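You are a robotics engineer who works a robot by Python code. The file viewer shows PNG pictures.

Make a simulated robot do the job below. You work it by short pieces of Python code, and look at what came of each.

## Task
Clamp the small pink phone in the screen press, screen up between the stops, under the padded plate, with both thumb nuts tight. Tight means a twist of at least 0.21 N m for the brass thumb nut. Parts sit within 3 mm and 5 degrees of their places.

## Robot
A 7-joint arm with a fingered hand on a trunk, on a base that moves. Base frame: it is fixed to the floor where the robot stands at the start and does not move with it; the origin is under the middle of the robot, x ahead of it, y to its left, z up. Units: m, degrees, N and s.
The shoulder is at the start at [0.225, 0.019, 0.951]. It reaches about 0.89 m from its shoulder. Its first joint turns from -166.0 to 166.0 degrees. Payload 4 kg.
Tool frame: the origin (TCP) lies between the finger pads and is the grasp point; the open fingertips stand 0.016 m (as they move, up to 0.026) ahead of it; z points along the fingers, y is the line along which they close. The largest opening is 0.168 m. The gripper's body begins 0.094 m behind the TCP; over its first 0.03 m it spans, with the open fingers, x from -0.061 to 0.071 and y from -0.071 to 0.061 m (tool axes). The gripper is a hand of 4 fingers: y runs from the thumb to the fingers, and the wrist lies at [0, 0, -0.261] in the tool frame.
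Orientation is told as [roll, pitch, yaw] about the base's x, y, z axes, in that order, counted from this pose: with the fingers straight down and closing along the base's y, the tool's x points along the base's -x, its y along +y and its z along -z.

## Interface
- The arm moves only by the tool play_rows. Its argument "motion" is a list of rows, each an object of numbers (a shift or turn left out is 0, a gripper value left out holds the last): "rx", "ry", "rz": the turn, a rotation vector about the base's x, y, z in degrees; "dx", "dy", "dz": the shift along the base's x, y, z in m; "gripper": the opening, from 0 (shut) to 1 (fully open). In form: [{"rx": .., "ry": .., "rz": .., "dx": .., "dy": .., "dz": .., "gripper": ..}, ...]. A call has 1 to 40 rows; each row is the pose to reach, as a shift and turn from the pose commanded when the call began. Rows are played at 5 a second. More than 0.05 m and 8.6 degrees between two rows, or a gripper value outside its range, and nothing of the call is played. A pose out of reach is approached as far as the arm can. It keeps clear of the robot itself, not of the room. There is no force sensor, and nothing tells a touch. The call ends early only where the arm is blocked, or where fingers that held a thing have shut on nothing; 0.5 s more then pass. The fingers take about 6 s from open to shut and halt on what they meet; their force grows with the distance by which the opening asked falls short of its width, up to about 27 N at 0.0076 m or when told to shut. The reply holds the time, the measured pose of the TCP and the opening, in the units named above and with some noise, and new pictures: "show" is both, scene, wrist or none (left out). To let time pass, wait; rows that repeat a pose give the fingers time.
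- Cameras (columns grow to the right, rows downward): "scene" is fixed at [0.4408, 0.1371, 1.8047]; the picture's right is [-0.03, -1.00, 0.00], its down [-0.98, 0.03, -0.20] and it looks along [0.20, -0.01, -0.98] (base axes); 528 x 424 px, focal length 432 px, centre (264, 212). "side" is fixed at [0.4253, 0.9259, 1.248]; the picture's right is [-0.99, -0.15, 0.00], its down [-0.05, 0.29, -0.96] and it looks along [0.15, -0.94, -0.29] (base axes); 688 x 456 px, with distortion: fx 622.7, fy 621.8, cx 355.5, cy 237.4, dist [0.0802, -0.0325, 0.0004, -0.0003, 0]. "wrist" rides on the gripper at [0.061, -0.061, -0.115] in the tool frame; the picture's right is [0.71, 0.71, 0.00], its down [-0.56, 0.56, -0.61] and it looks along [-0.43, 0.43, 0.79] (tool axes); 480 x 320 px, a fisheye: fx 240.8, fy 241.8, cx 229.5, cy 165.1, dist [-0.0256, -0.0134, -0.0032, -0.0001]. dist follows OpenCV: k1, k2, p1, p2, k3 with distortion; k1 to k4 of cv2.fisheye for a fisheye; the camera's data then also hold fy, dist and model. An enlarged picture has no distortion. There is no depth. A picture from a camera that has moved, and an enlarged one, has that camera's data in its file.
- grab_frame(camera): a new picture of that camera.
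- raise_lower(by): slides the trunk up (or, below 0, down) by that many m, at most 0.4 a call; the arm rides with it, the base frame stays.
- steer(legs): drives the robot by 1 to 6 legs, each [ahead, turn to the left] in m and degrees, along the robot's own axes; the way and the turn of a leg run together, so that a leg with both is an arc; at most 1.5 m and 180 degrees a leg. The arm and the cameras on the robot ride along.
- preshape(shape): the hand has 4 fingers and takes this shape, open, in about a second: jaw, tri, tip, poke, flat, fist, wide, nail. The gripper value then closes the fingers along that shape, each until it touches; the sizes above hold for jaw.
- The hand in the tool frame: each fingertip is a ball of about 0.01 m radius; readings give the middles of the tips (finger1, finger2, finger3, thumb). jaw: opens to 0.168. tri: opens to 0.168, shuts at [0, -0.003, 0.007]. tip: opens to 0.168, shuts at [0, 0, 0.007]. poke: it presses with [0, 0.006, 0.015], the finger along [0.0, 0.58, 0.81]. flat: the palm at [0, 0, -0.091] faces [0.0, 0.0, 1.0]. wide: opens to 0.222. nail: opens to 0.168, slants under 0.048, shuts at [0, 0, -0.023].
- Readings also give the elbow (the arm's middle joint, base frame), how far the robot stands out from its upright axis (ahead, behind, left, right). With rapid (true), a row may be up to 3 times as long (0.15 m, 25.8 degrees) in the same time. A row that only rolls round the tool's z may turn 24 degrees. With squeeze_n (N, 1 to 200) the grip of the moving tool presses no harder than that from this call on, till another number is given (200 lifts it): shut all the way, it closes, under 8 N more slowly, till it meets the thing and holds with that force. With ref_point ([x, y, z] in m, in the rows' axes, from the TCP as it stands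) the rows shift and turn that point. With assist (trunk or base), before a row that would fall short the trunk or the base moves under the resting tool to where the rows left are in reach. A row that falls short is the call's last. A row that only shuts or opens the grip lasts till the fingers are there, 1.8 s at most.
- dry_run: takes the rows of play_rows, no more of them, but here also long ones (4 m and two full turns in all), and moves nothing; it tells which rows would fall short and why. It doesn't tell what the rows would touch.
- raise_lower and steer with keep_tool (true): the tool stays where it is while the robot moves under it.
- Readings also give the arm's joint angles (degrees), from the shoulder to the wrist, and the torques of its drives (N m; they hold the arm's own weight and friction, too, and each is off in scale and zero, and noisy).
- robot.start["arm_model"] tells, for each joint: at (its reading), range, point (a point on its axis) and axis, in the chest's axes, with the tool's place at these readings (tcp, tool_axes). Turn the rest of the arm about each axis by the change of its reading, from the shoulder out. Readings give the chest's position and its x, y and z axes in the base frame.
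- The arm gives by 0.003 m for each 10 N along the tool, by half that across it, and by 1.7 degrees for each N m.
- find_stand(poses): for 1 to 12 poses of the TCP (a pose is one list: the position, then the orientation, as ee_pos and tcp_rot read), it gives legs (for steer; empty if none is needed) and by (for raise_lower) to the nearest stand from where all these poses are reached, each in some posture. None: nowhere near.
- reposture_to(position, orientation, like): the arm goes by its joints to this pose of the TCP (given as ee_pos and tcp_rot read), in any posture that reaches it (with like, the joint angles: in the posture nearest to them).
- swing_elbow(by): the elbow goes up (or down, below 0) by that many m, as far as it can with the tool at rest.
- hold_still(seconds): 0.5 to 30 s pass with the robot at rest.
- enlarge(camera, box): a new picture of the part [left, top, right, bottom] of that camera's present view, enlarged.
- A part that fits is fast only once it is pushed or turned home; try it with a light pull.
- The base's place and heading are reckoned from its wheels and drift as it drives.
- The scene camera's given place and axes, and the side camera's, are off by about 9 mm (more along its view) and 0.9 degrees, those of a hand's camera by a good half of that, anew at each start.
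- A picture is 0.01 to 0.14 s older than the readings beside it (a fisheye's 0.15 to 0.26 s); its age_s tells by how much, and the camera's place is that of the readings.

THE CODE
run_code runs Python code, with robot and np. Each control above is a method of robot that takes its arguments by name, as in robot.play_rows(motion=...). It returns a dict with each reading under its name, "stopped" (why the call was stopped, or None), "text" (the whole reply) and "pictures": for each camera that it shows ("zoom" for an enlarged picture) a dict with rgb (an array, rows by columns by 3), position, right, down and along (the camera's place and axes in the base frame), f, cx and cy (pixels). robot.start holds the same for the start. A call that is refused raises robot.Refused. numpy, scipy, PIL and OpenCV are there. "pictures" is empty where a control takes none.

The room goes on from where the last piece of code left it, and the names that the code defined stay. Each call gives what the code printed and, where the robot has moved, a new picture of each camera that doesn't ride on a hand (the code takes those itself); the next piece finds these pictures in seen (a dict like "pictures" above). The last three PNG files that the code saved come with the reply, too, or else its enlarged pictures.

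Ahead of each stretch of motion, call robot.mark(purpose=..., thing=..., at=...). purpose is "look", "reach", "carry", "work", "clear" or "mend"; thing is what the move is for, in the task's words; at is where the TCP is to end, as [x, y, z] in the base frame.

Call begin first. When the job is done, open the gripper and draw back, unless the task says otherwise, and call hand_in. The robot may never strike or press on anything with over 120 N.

Request:
begin()

```text
The code runs in /workdir/runs/start0.
time_s: 0.0
ee_pos: [0.2692, 0.2731, 1.1468]
tcp_rot: [0.1, -0.1, 0.0]
width: 0.168
shape: jaw
fingertips: [[0.0929, 0.0003, 0.007], [-0.0006, 0.0931, 0.0076], [-0.0932, 0.0009, 0.007], [-0.0003, -0.0939, 0.007]]
joint angles: [-6.7, -73.4, -9.6, 83.9, -0.2, 105.6, -9.7]
joint torques: [-0.34, 0.49, -6.06, -5.81, 0.04, 0.19, 0.06]
elbow: [0.2264, 0.0096, 1.2976]
trunk travel left (down, up): [-0.515, 0.075]
robot x, y, heading: [-0.0013, 0.002, -0.0]
stands out: [0.374, 0.255, 0.379, 0.267]
chest position: [-0.0005, 0.0006, 1.03]
chest axes: [[1.0, 0.0, 0.0], [0.0, 1.0, -0.0001], [0.0, 0.0001, 1.0]]
at 0 s; pictures: scene, side
```

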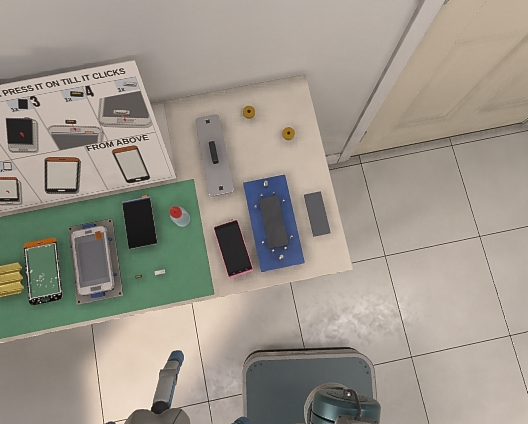

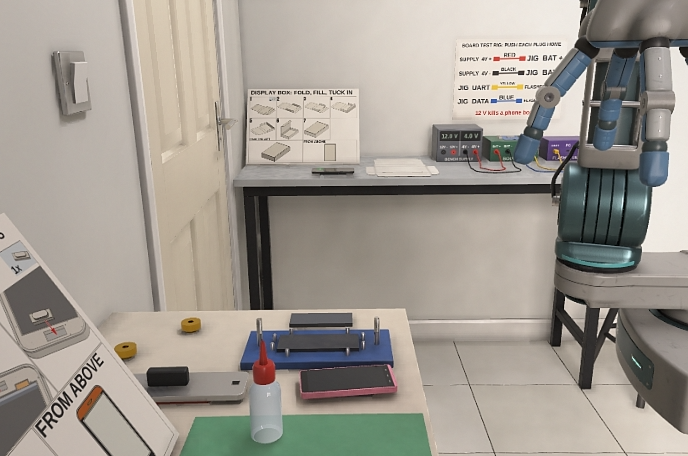

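```python
import json
from PIL import Image
print({k:v for k,v in robot.start.items() if k not in('pictures','text')})
for k,p in robot.start['pictures'].items():
    print(k,{a:b for a,b in p.items() if a!='rgb'})
z1=robot.enlarge(camera='scene',box=[180,90,350,290])
z2=robot.enlarge(camera='side',box=[220,290,420,420])
z3=robot.enlarge(camera='side',box=[100,290,280,420])
for z in(z1,z2,z3):
    p=z['pictures']['zoom'];print(p['rgb'].shape,{a:b for a,b in p.items() if a!='rgb'})
```

```text
{'stopped': None, 'time_s': 0.0, 'ee_pos': [0.2692, 0.2731, 1.1468], 'tcp_rot': [0.1, -0.1, 0.0], 'width': 0.168, 'shape': 'jaw', 'fingertips': [[0.0929, 0.0003, 0.007], [-0.0006, 0.0931, 0.0076], [-0.0932, 0.0009, 0.007], [-0.0003, -0.0939, 0.007]], 'joint angles': [-6.7, -73.4, -9.6, 83.9, -0.2, 105.6, -9.7], 'joint torques': [-0.34, 0.49, -6.06, -5.81, 0.04, 0.19, 0.06], 'elbow': [0.2264, 0.0096, 1.2976], 'trunk travel left (down, up)': [-0.515, 0.075], 'robot x, y, heading': [-0.0013, 0.002, -0.0], 'stands out': [0.374, 0.255, 0.379, 0.267], 'chest position': [-0.0005, 0.0006, 1.03], 'chest axes': [[1.0, 0.0, 0.0], [0.0, 1.0, -0.0001], [0.0, 0.0001, 1.0]], 'arm_model': {'at': [-6.69, -73.42, -9.57, 83.92, -0.19, 105.65, -9.71], 'range': [[-164.0, 164.0], [-135.0, 135.0], [-84.0, 118.0], [2.0, 147.0], [-84.0, 84.0], [-115.0, 115.0], [-172.0, 172.0]], 'point': [[0.06, -0.0001, -0.1597], [0.2249, 0.0192, -0.0797], [0.2249, 0.0192, 0.0001], [0.2235, 0.0112, 0.2647], [0.2567, 0.2023, 0.3564], [0.2689, 0.2733, 0.3766], [0.2689, 0.2733, 0.3066]], 'axis': [[0.0, 0.0001, -1.0], [0.0, 0.0001, -1.0], [-0.9852, 0.1716, 0.0], [-0.9852, 0.1716, 0.0], [0.0463, 0.2659, -0.9629], [-0.9857, 0.1685, -0.0009], [0.0009, 0.0001, -1.0]], 'slides': [False, False, False, False, False, False, False], 'tcp':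 [0.2691, 0.2734, 0.1158], 'tool_axes': [[-1.0, -0.0001, -0.0009], [-0.0001, 1.0, 0.0001], [0.0009, 0.0001, -1.0]]}}
scene {'position': array([0.4408, 0.1371, 1.8047]), 'right': array([-0.0281, -0.9996,  0.    ]), 'down': array([-0.9791,  0.0275, -0.2016]), 'along': array([ 0.2015, -0.0057, -0.9795]), 'f': 432.5, 'cx': 264.0, 'cy': 212.0, 'age_s': 0.122}
wrist {'position': array([0.2081, 0.2126, 1.2613]), 'right': array([-7.080e-01,  7.063e-01, -6.000e-04]), 'down': array([0.5563, 0.5583, 0.6155]), 'along': array([ 0.4351,  0.4355, -0.7881]), 'f': 240.8, 'cx': 229.5, 'cy': 165.1, 'fy': 241.8, 'dist': array([-0.0256, -0.0134, -0.0032, -0.0001]), 'model': 'fisheye', 'age_s': 0.2}
side {'position': array([0.4253, 0.9259, 1.248 ]), 'right': array([-0.9882, -0.153 ,  0.    ]), 'down': array([-0.0451,  0.2913, -0.9556]), 'along': array([ 0.1462, -0.9443, -0.2948]), 'f': 622.7, 'cx': 355.5, 'cy': 237.4, 'fy': 621.8, 'dist': array([ 0.0802, -0.0325,  0.0004, -0.0003,  0.    ]), 'model': 'radial', 'age_s': 0.112}
(424, 528, 3) {'position': array([0.4408, 0.1371, 1.8047]), 'right': array([-0.0281, -0.9996,  0.    ]), 'down': array([-0.9791,  0.0275, -0.2016]), 'along': array([ 0.2015, -0.0057, -0.9795]), 'f': 916.8, 'cx': 261.9, 'cy': 258.6, 'age_s': 0.122}
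(452, 688, 3) {'position': array([0.4253, 0.9259, 1.248 ]), 'right': array([-0.9882, -0.153 ,  0.    ]), 'down': array([-0.0451,  0.2913, -0.9556]), 'along': array([ 0.1462, -0.9443, -0.2948]), 'f': 2149.9, 'cx': 465.6, 'cy': -178.0, 'age_s': 0.112}
(452, 688, 3) {'position': array([0.4253, 0.9259, 1.248 ]), 'right': array([-0.9882, -0.153 ,  0.    ]), 'down': array([-0.0451,  0.2913, -0.9556]), 'along': array([ 0.1462, -0.9443, -0.2948]), 'f': 2175.3, 'cx': 915.1, 'cy': -181.6, 'age_s': 0.112}
at 0 s; pictures: 002_zoom.png, 003_zoom.png, 004_zoom.png
```

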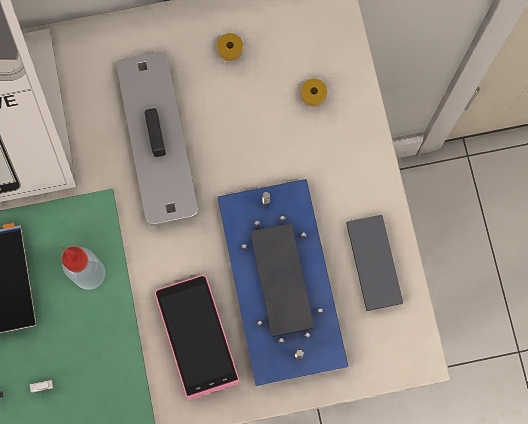

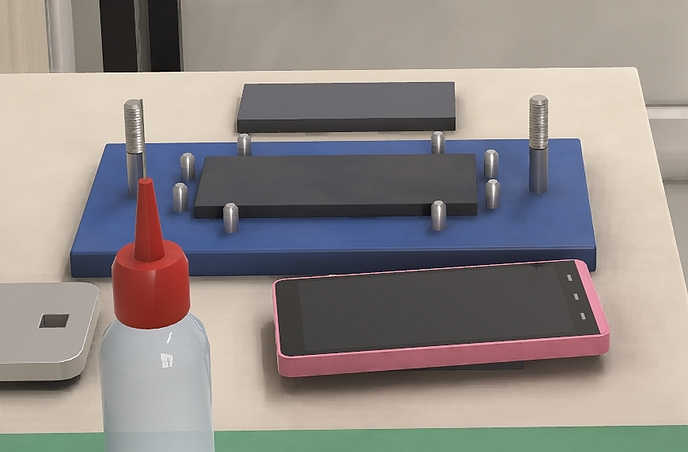

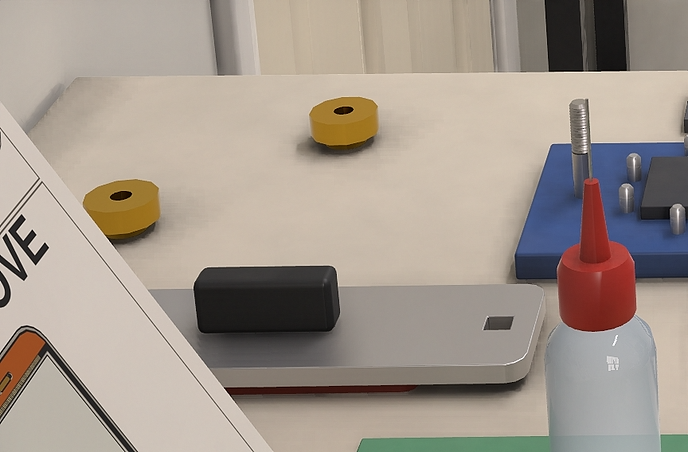

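```python
Z={}
def zoom(name,cam,box):
    p=robot.enlarge(camera=cam,box=box)['pictures']['zoom']; Z[name]=p
    return p
def save(p,fn,scale=2):
    im=Image.fromarray(p['rgb']); im=im.resize((im.width*scale,im.height*scale),Image.BICUBIC); im.save(fn)
save(zoom('s_press','scene',[220,172,328,272]),'a.png')
save(zoom('s_phone','scene',[190,213,278,283]),'b.png')
save(zoom('s_plate','scene',[165,110,275,198]),'c.png')
```

```text
at 0 s; pictures: a.png, b.png, c.png
```

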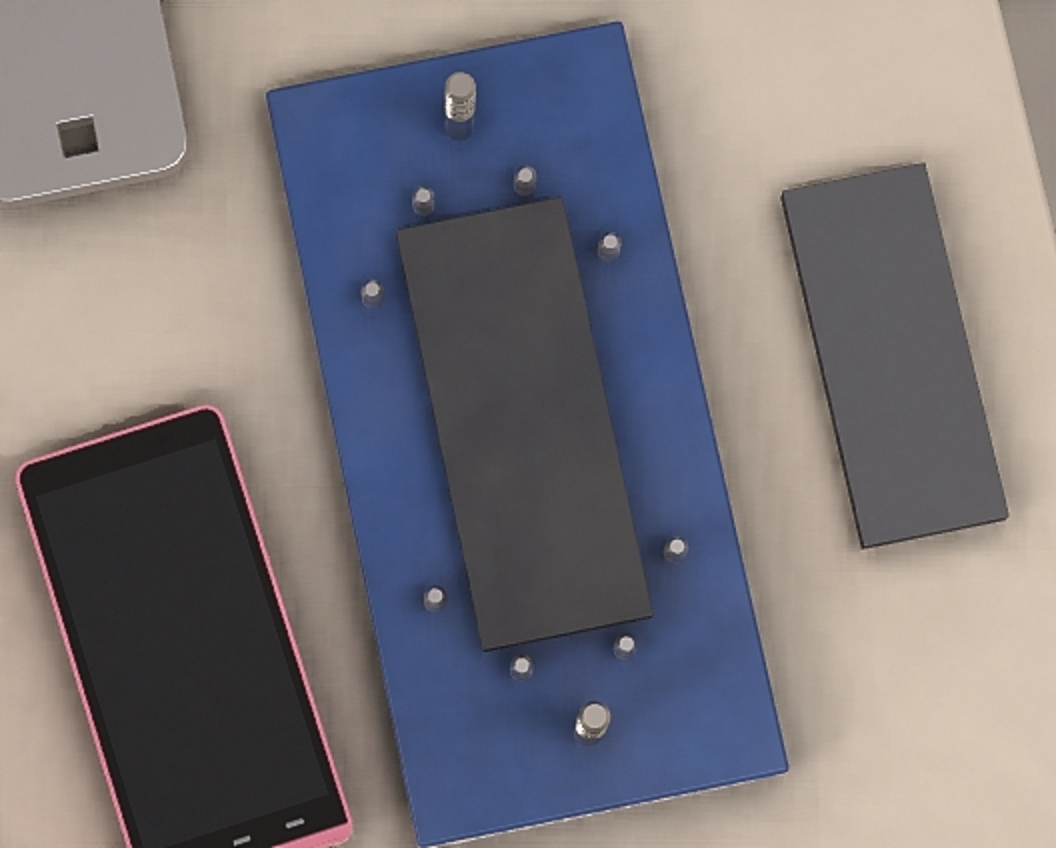

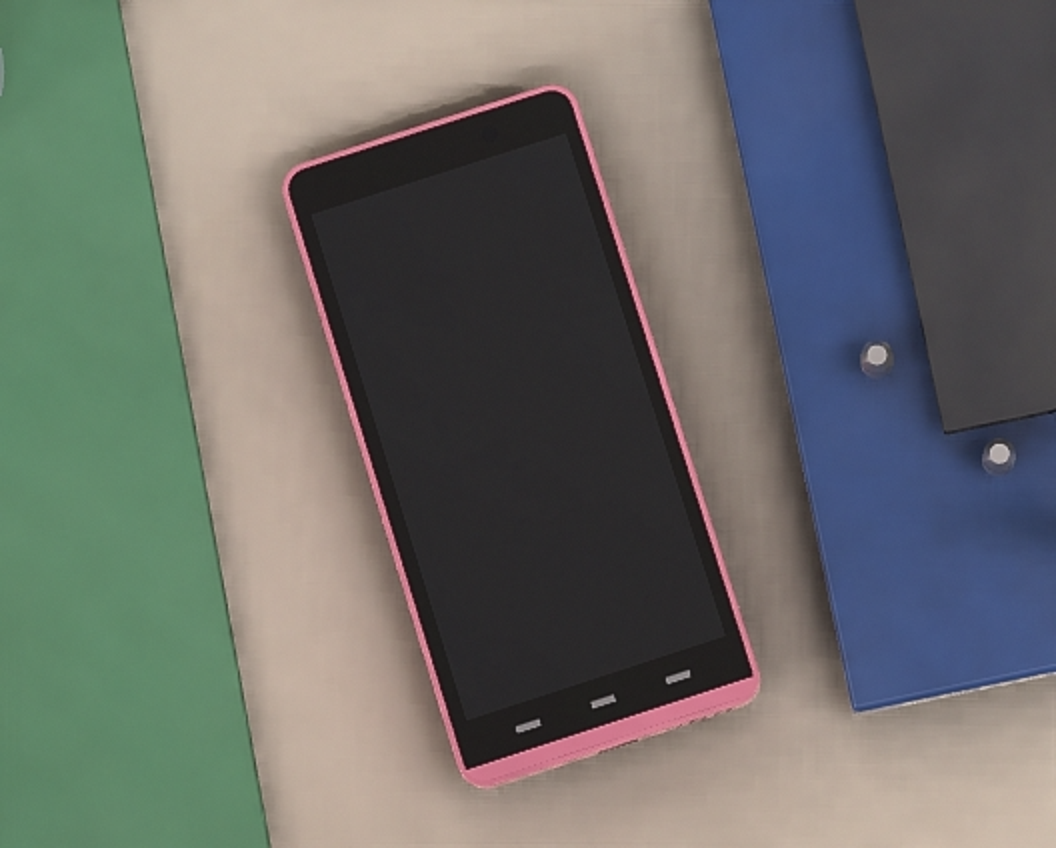

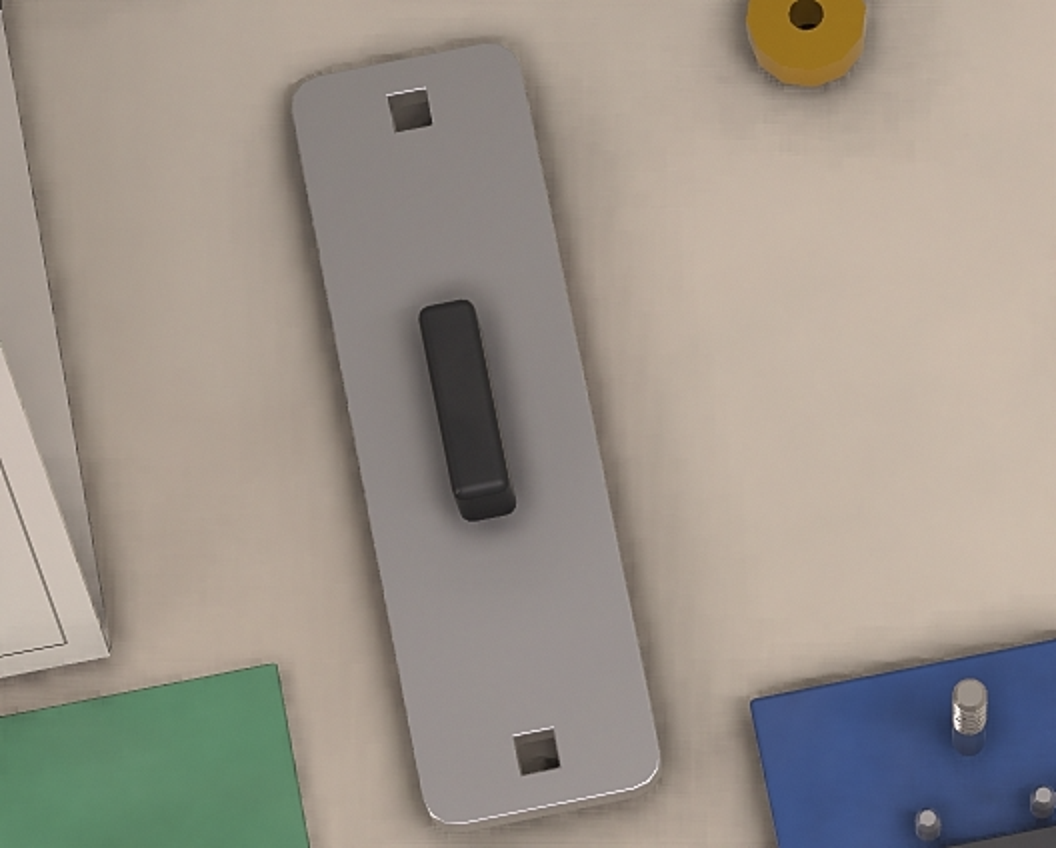

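```python
save(zoom('d_pressL','side',[225,300,335,372]),'a.png')
save(zoom('d_pressR','side',[290,300,415,405]),'b.png')
save(zoom('s_nuts','scene',[225,88,313,158]),'c.png')
```

```text
at 0 s; pictures: a.png, b.png, c.png
```

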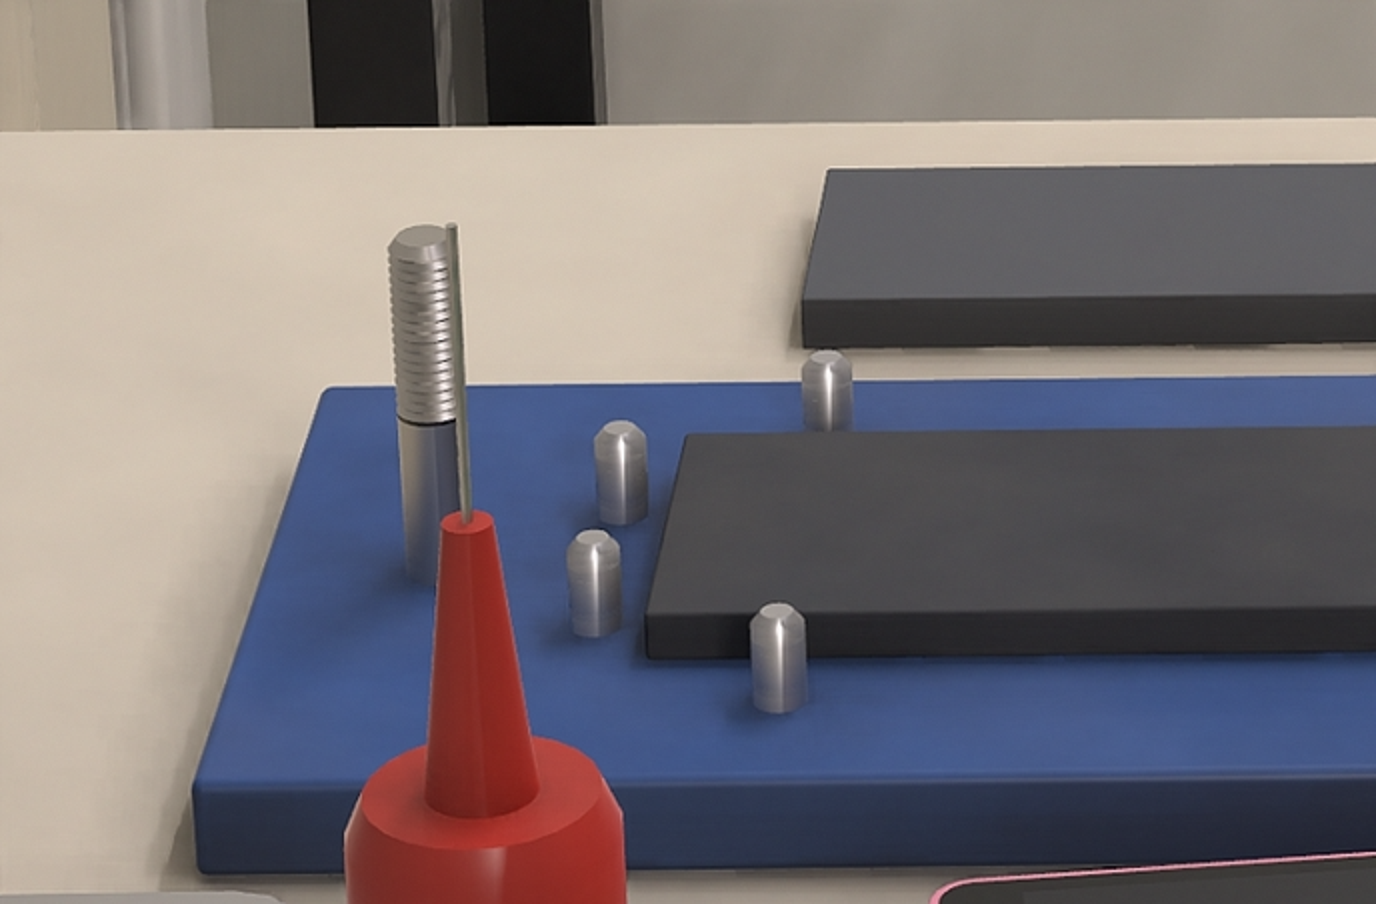

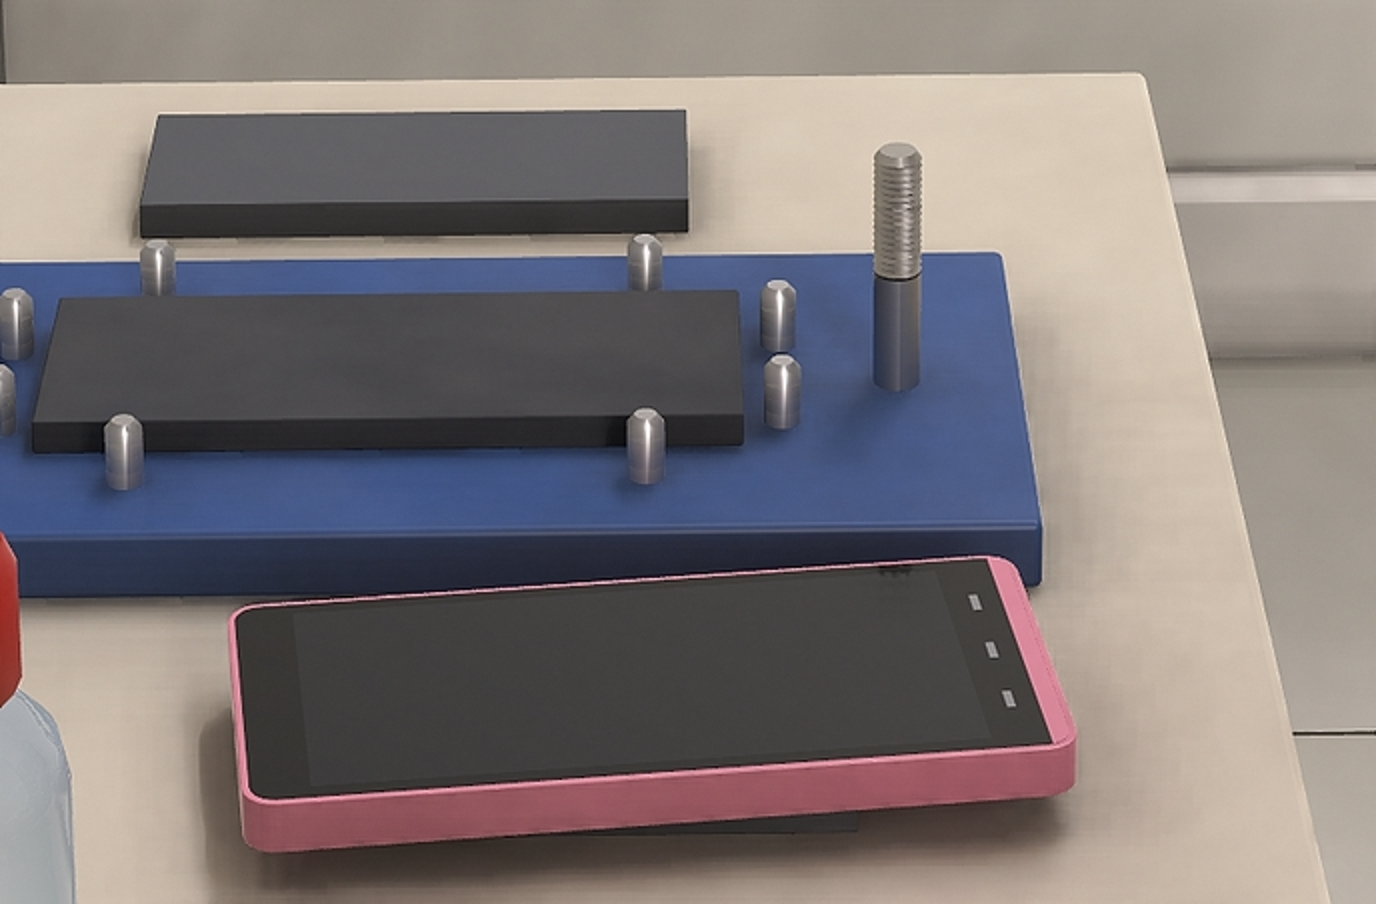

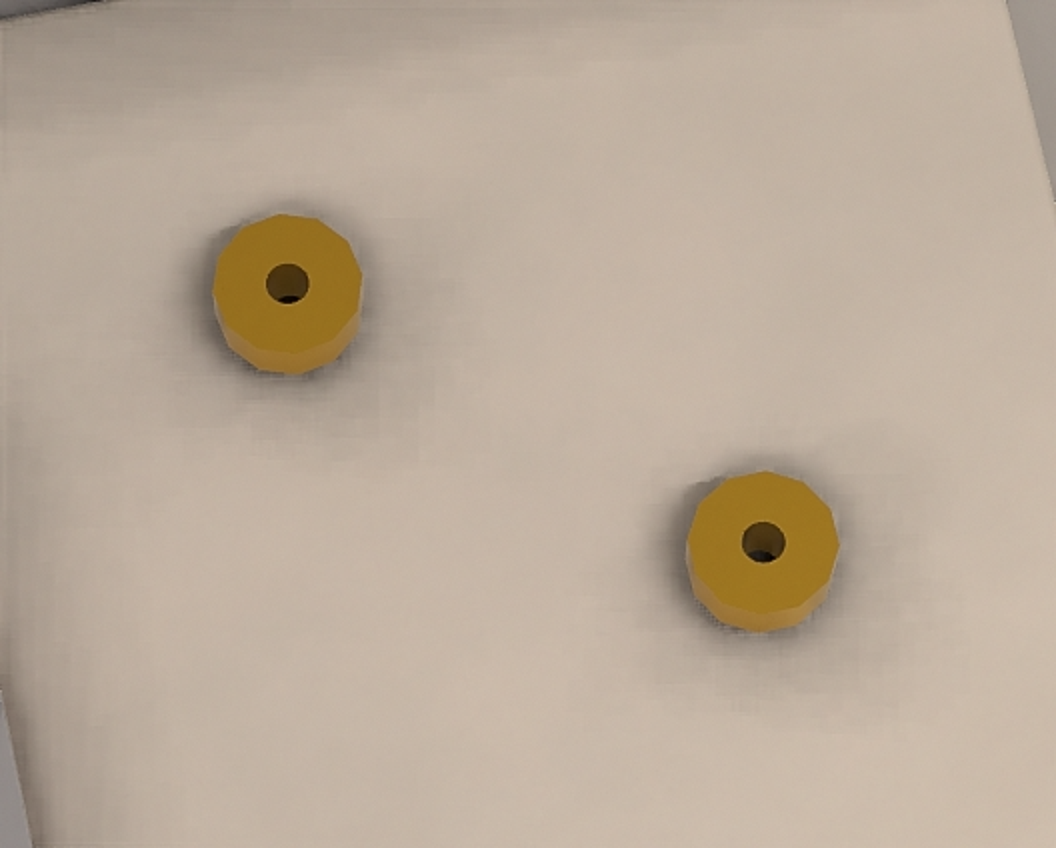

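```python
save(zoom('d_nuts','side',[105,300,219,375]),'a.png')
save(zoom('d_plate','side',[138,345,252,420]),'b.png')
w=robot.grab_frame(camera='wrist')['pictures']['wrist']; save(w,'c.png')
```

```text
at 0 s; pictures: a.png, b.png, c.png
```

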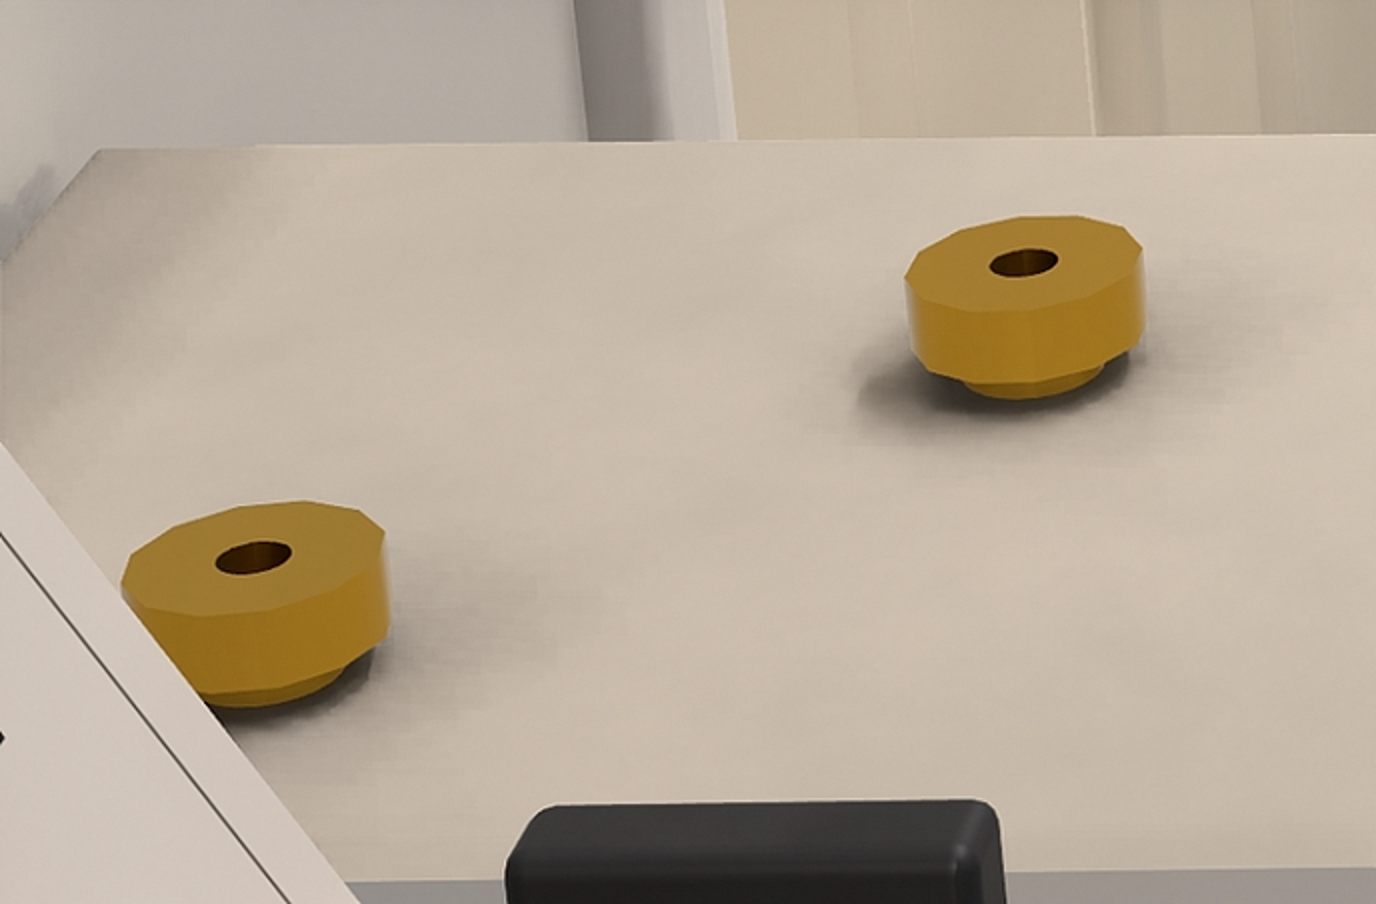

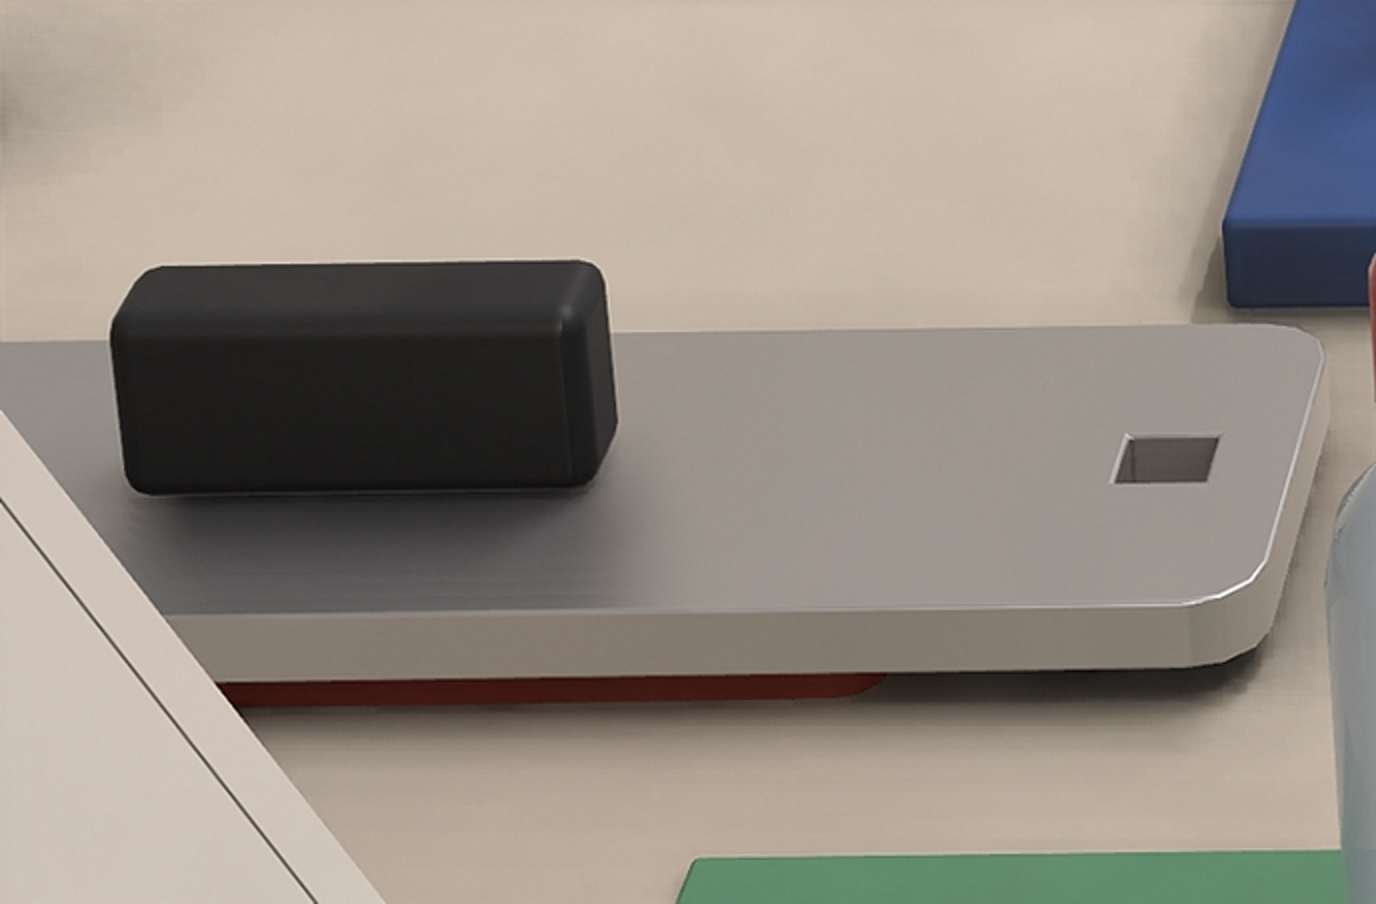

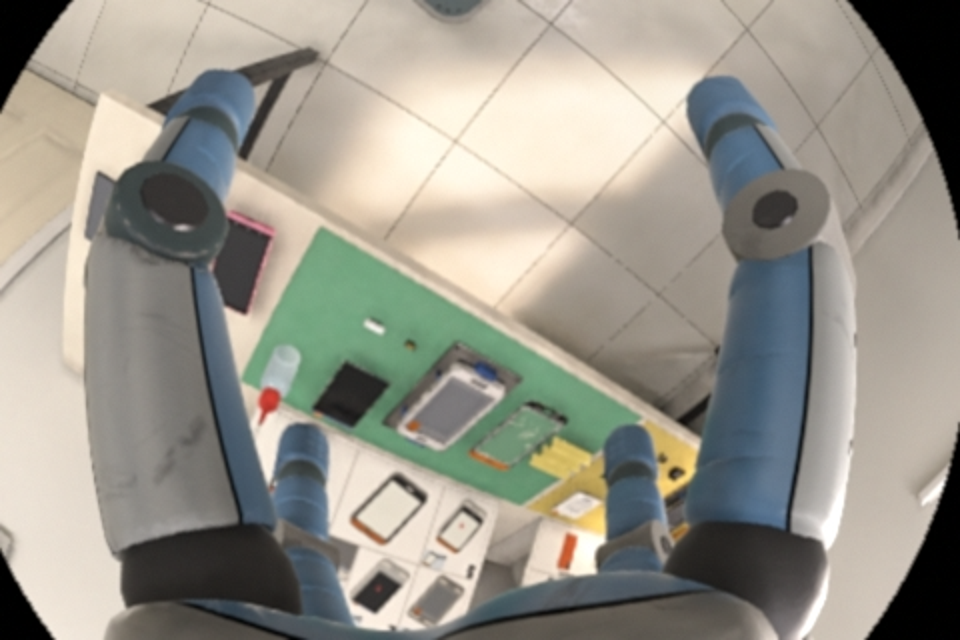

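```python
import cv2
from scipy.spatial.transform import Rotation as Rot
from scipy.optimize import least_squares
np.set_printoptions(precision=4,suppress=True,linewidth=160)
def camR(p):
    R=np.array([p['right'],p['down'],p['along']]).T
    U,_,V=np.linalg.svd(R); return U@V
def cray(p,u,v,s=2):
    u/=s;v/=s
    x=(u-p['cx'])/p['f']; y=(v-p['cy'])/p.get('fy',p['f'])
    if p.get('model')=='fisheye':
        x,y=cv2.fisheye.undistortPoints(np.array([[[x,y]]]),np.eye(3),np.array(p['dist']))[0,0]
    elif p.get('model')=='radial':
        x,y=cv2.undistortPoints(np.array([[[x,y]]]),np.eye(3),np.array(p['dist']))[0,0]
    d=np.array([x,y,1.]);return d/np.linalg.norm(d)
def tri(rays):
    A=np.zeros((3,3));b=np.zeros(3)
    for o,d in rays:
        M=np.eye(3)-np.outer(d,d);A+=M;b+=M@o
    X=np.linalg.solve(A,b)
    return X,[np.linalg.norm(np.cross(X-o,d)) for o,d in rays]
OBS=[]
def add(pic,**k):
    for n,(u,v) in k.items(): OBS.append((pic,n,u,v))
add('s_press',postF=(460,84),postN=(595,716),A=(423,196),B=(525,176),C=(372,289),D=(610,242),E=(435,596),F=(677,547),G=(522,666),H=(626,644),
    bedFL=(398,231),bedFR=(562,197),bedNR=(652,615),bedNL=(483,650),padFL=(783,191),padFR=(925,163),padNR=(1008,516),padNL=(863,546),
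    baseFL=(267,92),baseFR=(622,22),baseNR=(788,769),baseNL=(418,845))
add('d_pressL',postF=(419,236),B=(620,428),A=(593,537),D=(826,356),C=(777,610),baseFR=(325,388),baseFL=(195,783),bedFR=(686,434),bedFL=(647,614),padFR=(827,169),padFL=(803,299))
add('d_pressR',postN=(898,150),F=(645,239),E=(646,413),H=(778,285),G=(782,360),baseNR=(1001,253),baseNL=(1041,523),bedNR=(739,291),bedNL=(743,414),padNR=(686,110),padNL=(689,198))
add('s_nuts',nut1=(287,283),nut2=(763,541)); add('d_nuts',nut1=(253,557),nut2=(1023,262))
add('s_plate',hFL=(513,735),hFR=(554,727),hNR=(560,767),hNL=(520,775)); add('d_plate',hFR=(1128,435),hNR=(1222,434),hNL=(1209,484),hFL=(1112,485))
names=list(dict.fromkeys(o[1] for o in OBS))
for n in names:
    rays=[(Z[p]['position'],camR(Z[p])@cray(Z[p],u,v)) for p,m,u,v in OBS if m==n]
    X,e=tri(rays);print(n,X,np.round(e,4))
save(zoom('d_hand0','side',[500,70,688,195]),'a.png')
save(zoom('s_hand0','scene',[120,344,220,424]),'b.png')
save(zoom('w0','wrist',[90,90,270,250]),'c.png')
print({a:b for a,b in Z['w0'].items() if a!='rgb'})
```

```text
postF [0.697  0.1243 0.8681] [0.0051 0.0051]
postN [0.5283 0.0953 0.8683] [0.0058 0.0058]
A [0.6745 0.135  0.8364] [0.0052 0.0052]
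B [0.6793 0.1071 0.8366] [0.0053 0.0053]
C [0.649  0.1495 0.8365] [0.0054 0.0054]
D [0.66   0.0848 0.8368] [0.0055 0.0055]
E [0.5647 0.1351 0.8367] [0.0057 0.0057]
F [0.5758 0.0703 0.8369] [0.0058 0.0058]
G [0.5454 0.1127 0.8366] [0.0057 0.0057]
H [0.5502 0.0849 0.8368] [0.0059 0.0059]
bedFL [0.6663 0.142  0.8308] [0.0052 0.0052]
bedFR [0.6743 0.097  0.8313] [0.0054 0.0054]
bedNR [0.5583 0.0774 0.8315] [0.006 0.006]
bedNL [0.5505 0.1227 0.8313] [0.0058 0.0058]
padFL [0.6765 0.0356 0.8206] [0.0058 0.0058]
padFR [ 0.6834 -0.004   0.8208] [0.0057 0.0057]
padNR [ 0.5836 -0.0208  0.8209] [0.0063 0.0063]
padNL [0.5766 0.0189 0.8211] [0.0062 0.0062]
baseFL [0.7085 0.1771 0.8245] [0.005 0.005]
baseFR [0.7255 0.0783 0.8248] [0.0052 0.0052]
baseNR [0.5164 0.0426 0.8253] [0.0065 0.0065]
baseNL [0.4994 0.1416 0.8252] [0.0063 0.0063]
nut1 [0.8868 0.1595 0.8281] [0.0047 0.0047]
nut2 [0.8281 0.066  0.8287] [0.0052 0.0052]
hFL [0.7016 0.2353 0.8242] [0.0051 0.0051]
hFR [0.7033 0.2252 0.8244] [0.005 0.005]
hNR [0.6931 0.2239 0.8246] [0.0051 0.0051]
hNL [0.6913 0.2336 0.8243] [0.0052 0.0052]
{'position': array([0.2081, 0.2126, 1.2613]), 'right': array([-0.708 ,  0.7063, -0.0006]), 'down': array([0.5563, 0.5583, 0.6155]), 'along': array([ 0.4351,  0.4355, -0.7881]), 'f': 544.5, 'cx': 382.7, 'cy': 225.0, 'age_s': 0.2}
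at 0 s; pictures: a.png, b.png, c.png
```

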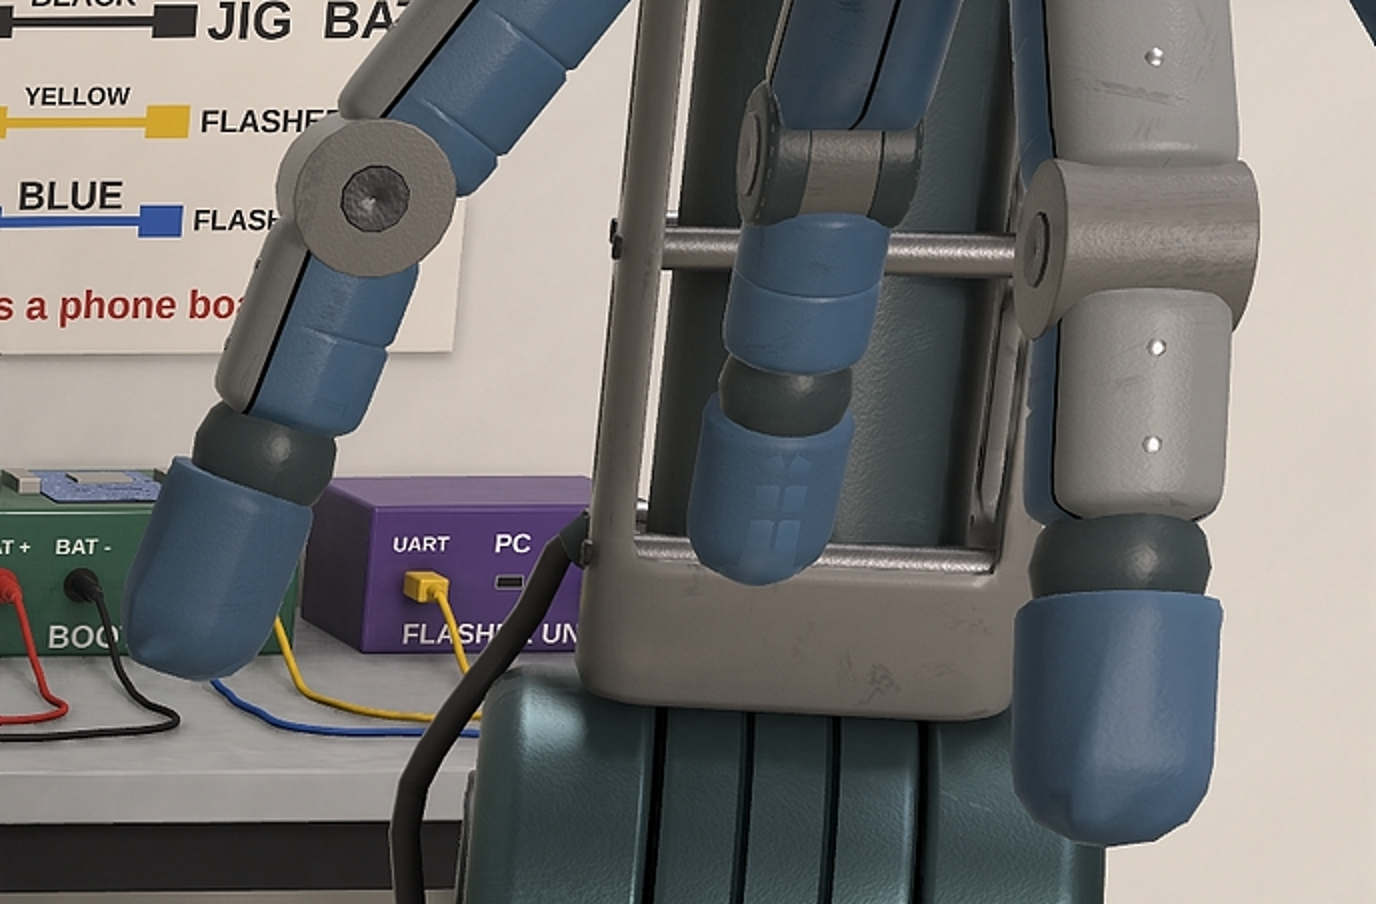

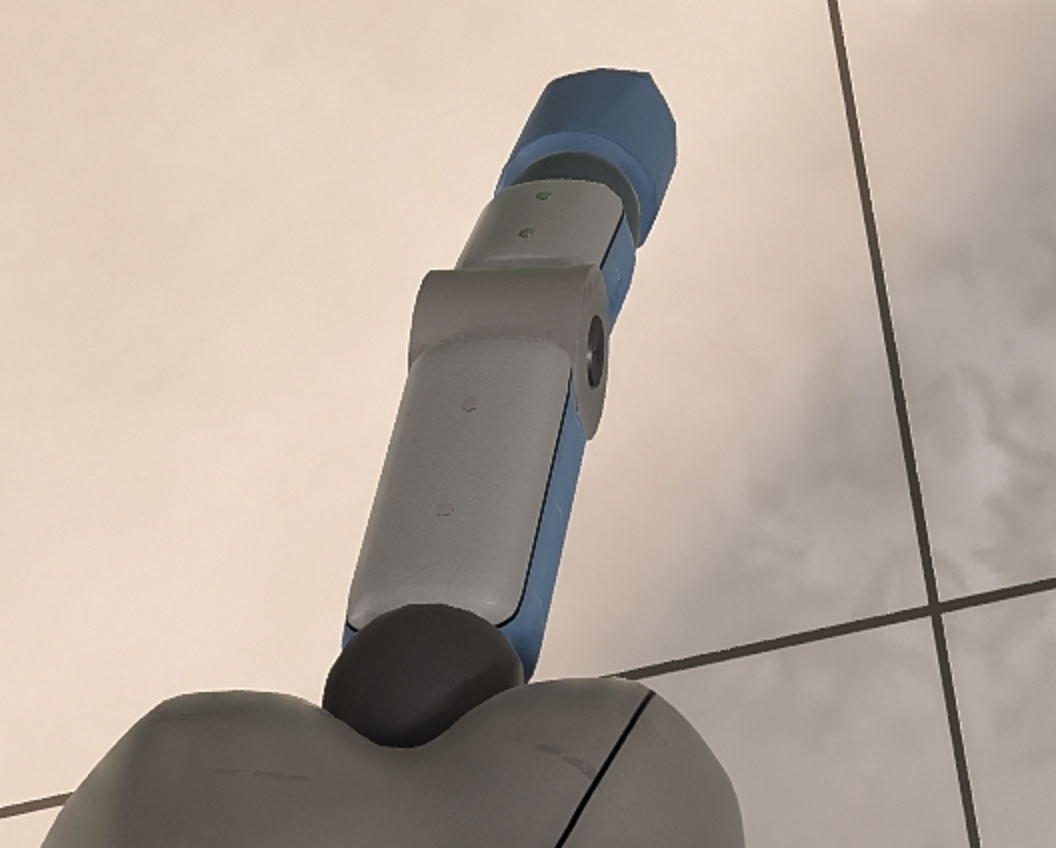

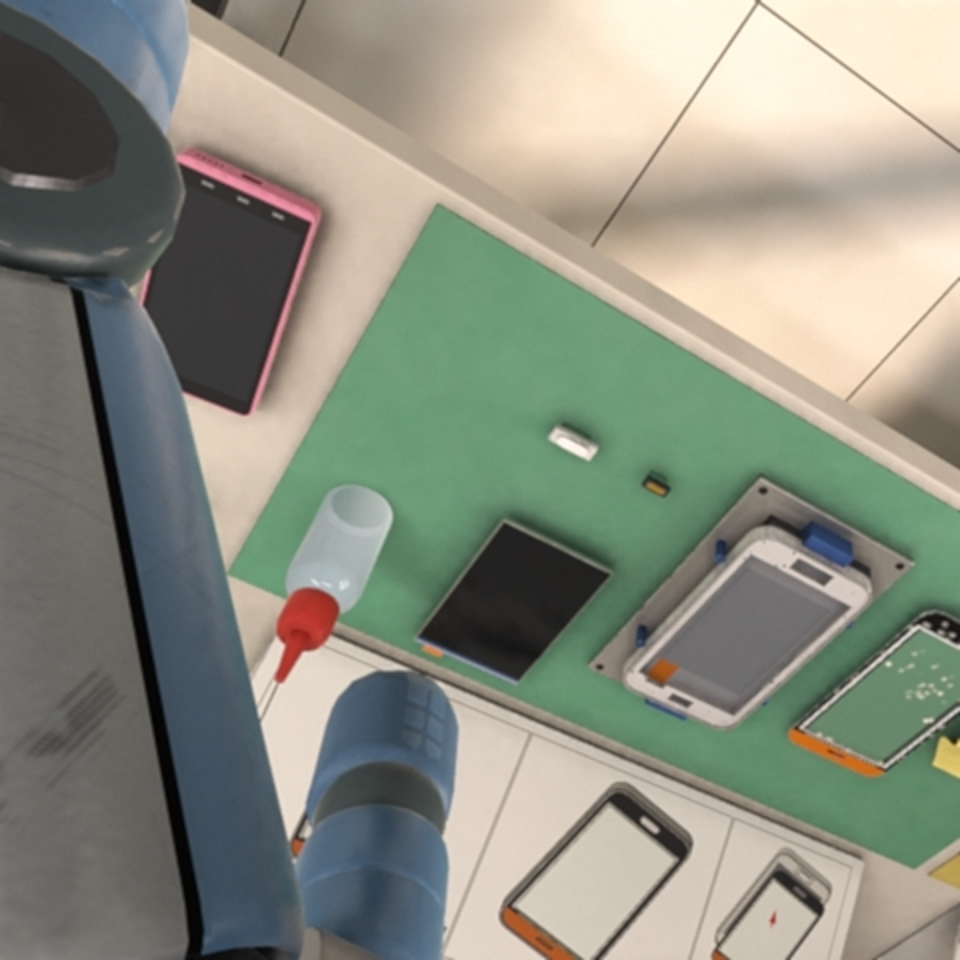

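```python
save(zoom('s_mat','scene',[60,170,228,310]),'a.png')
save(zoom('w0tips','wrist',[70,10,400,270]),'b.png')
save(zoom('d_mat','side',[160,340,450,456]),'c.png')
print({a:b for a,b in Z['w0tips'].items() if a!='rgb'})
poses=[[0.56,0.2,0.83,0,0,17],[0.61,0.11,0.84,0,0,10],[0.78,0.245,0.84,0,0,10],[0.89,0.16,0.83,0,0,10],[0.89,0.16,0.90,0,0,10],[0.83,0.066,0.83,0,0,10],[0.697,0.124,0.87,0,0,10],[0.528,0.095,0.87,0,0,10],[0.528,0.095,0.97,0,0,10]]
print(robot.find_stand(poses=poses))
```

```text
{'position': array([0.2081, 0.2126, 1.2613]), 'right': array([-0.708 ,  0.7063, -0.0006]), 'down': array([0.5563, 0.5583, 0.6155]), 'along': array([ 0.4351,  0.4355, -0.7881]), 'f': 221.3, 'cx': 225.9, 'cy': 288.6, 'age_s': 0.2}
{'stopped': None, 'text': 'legs: [[0.225, 0.0]]\nby: 0.0', 'legs': [[0.225, 0.0]], 'by': 0.0, 'pictures': {}}
at 0 s; pictures: scene, side, a.png, b.png, c.png
```

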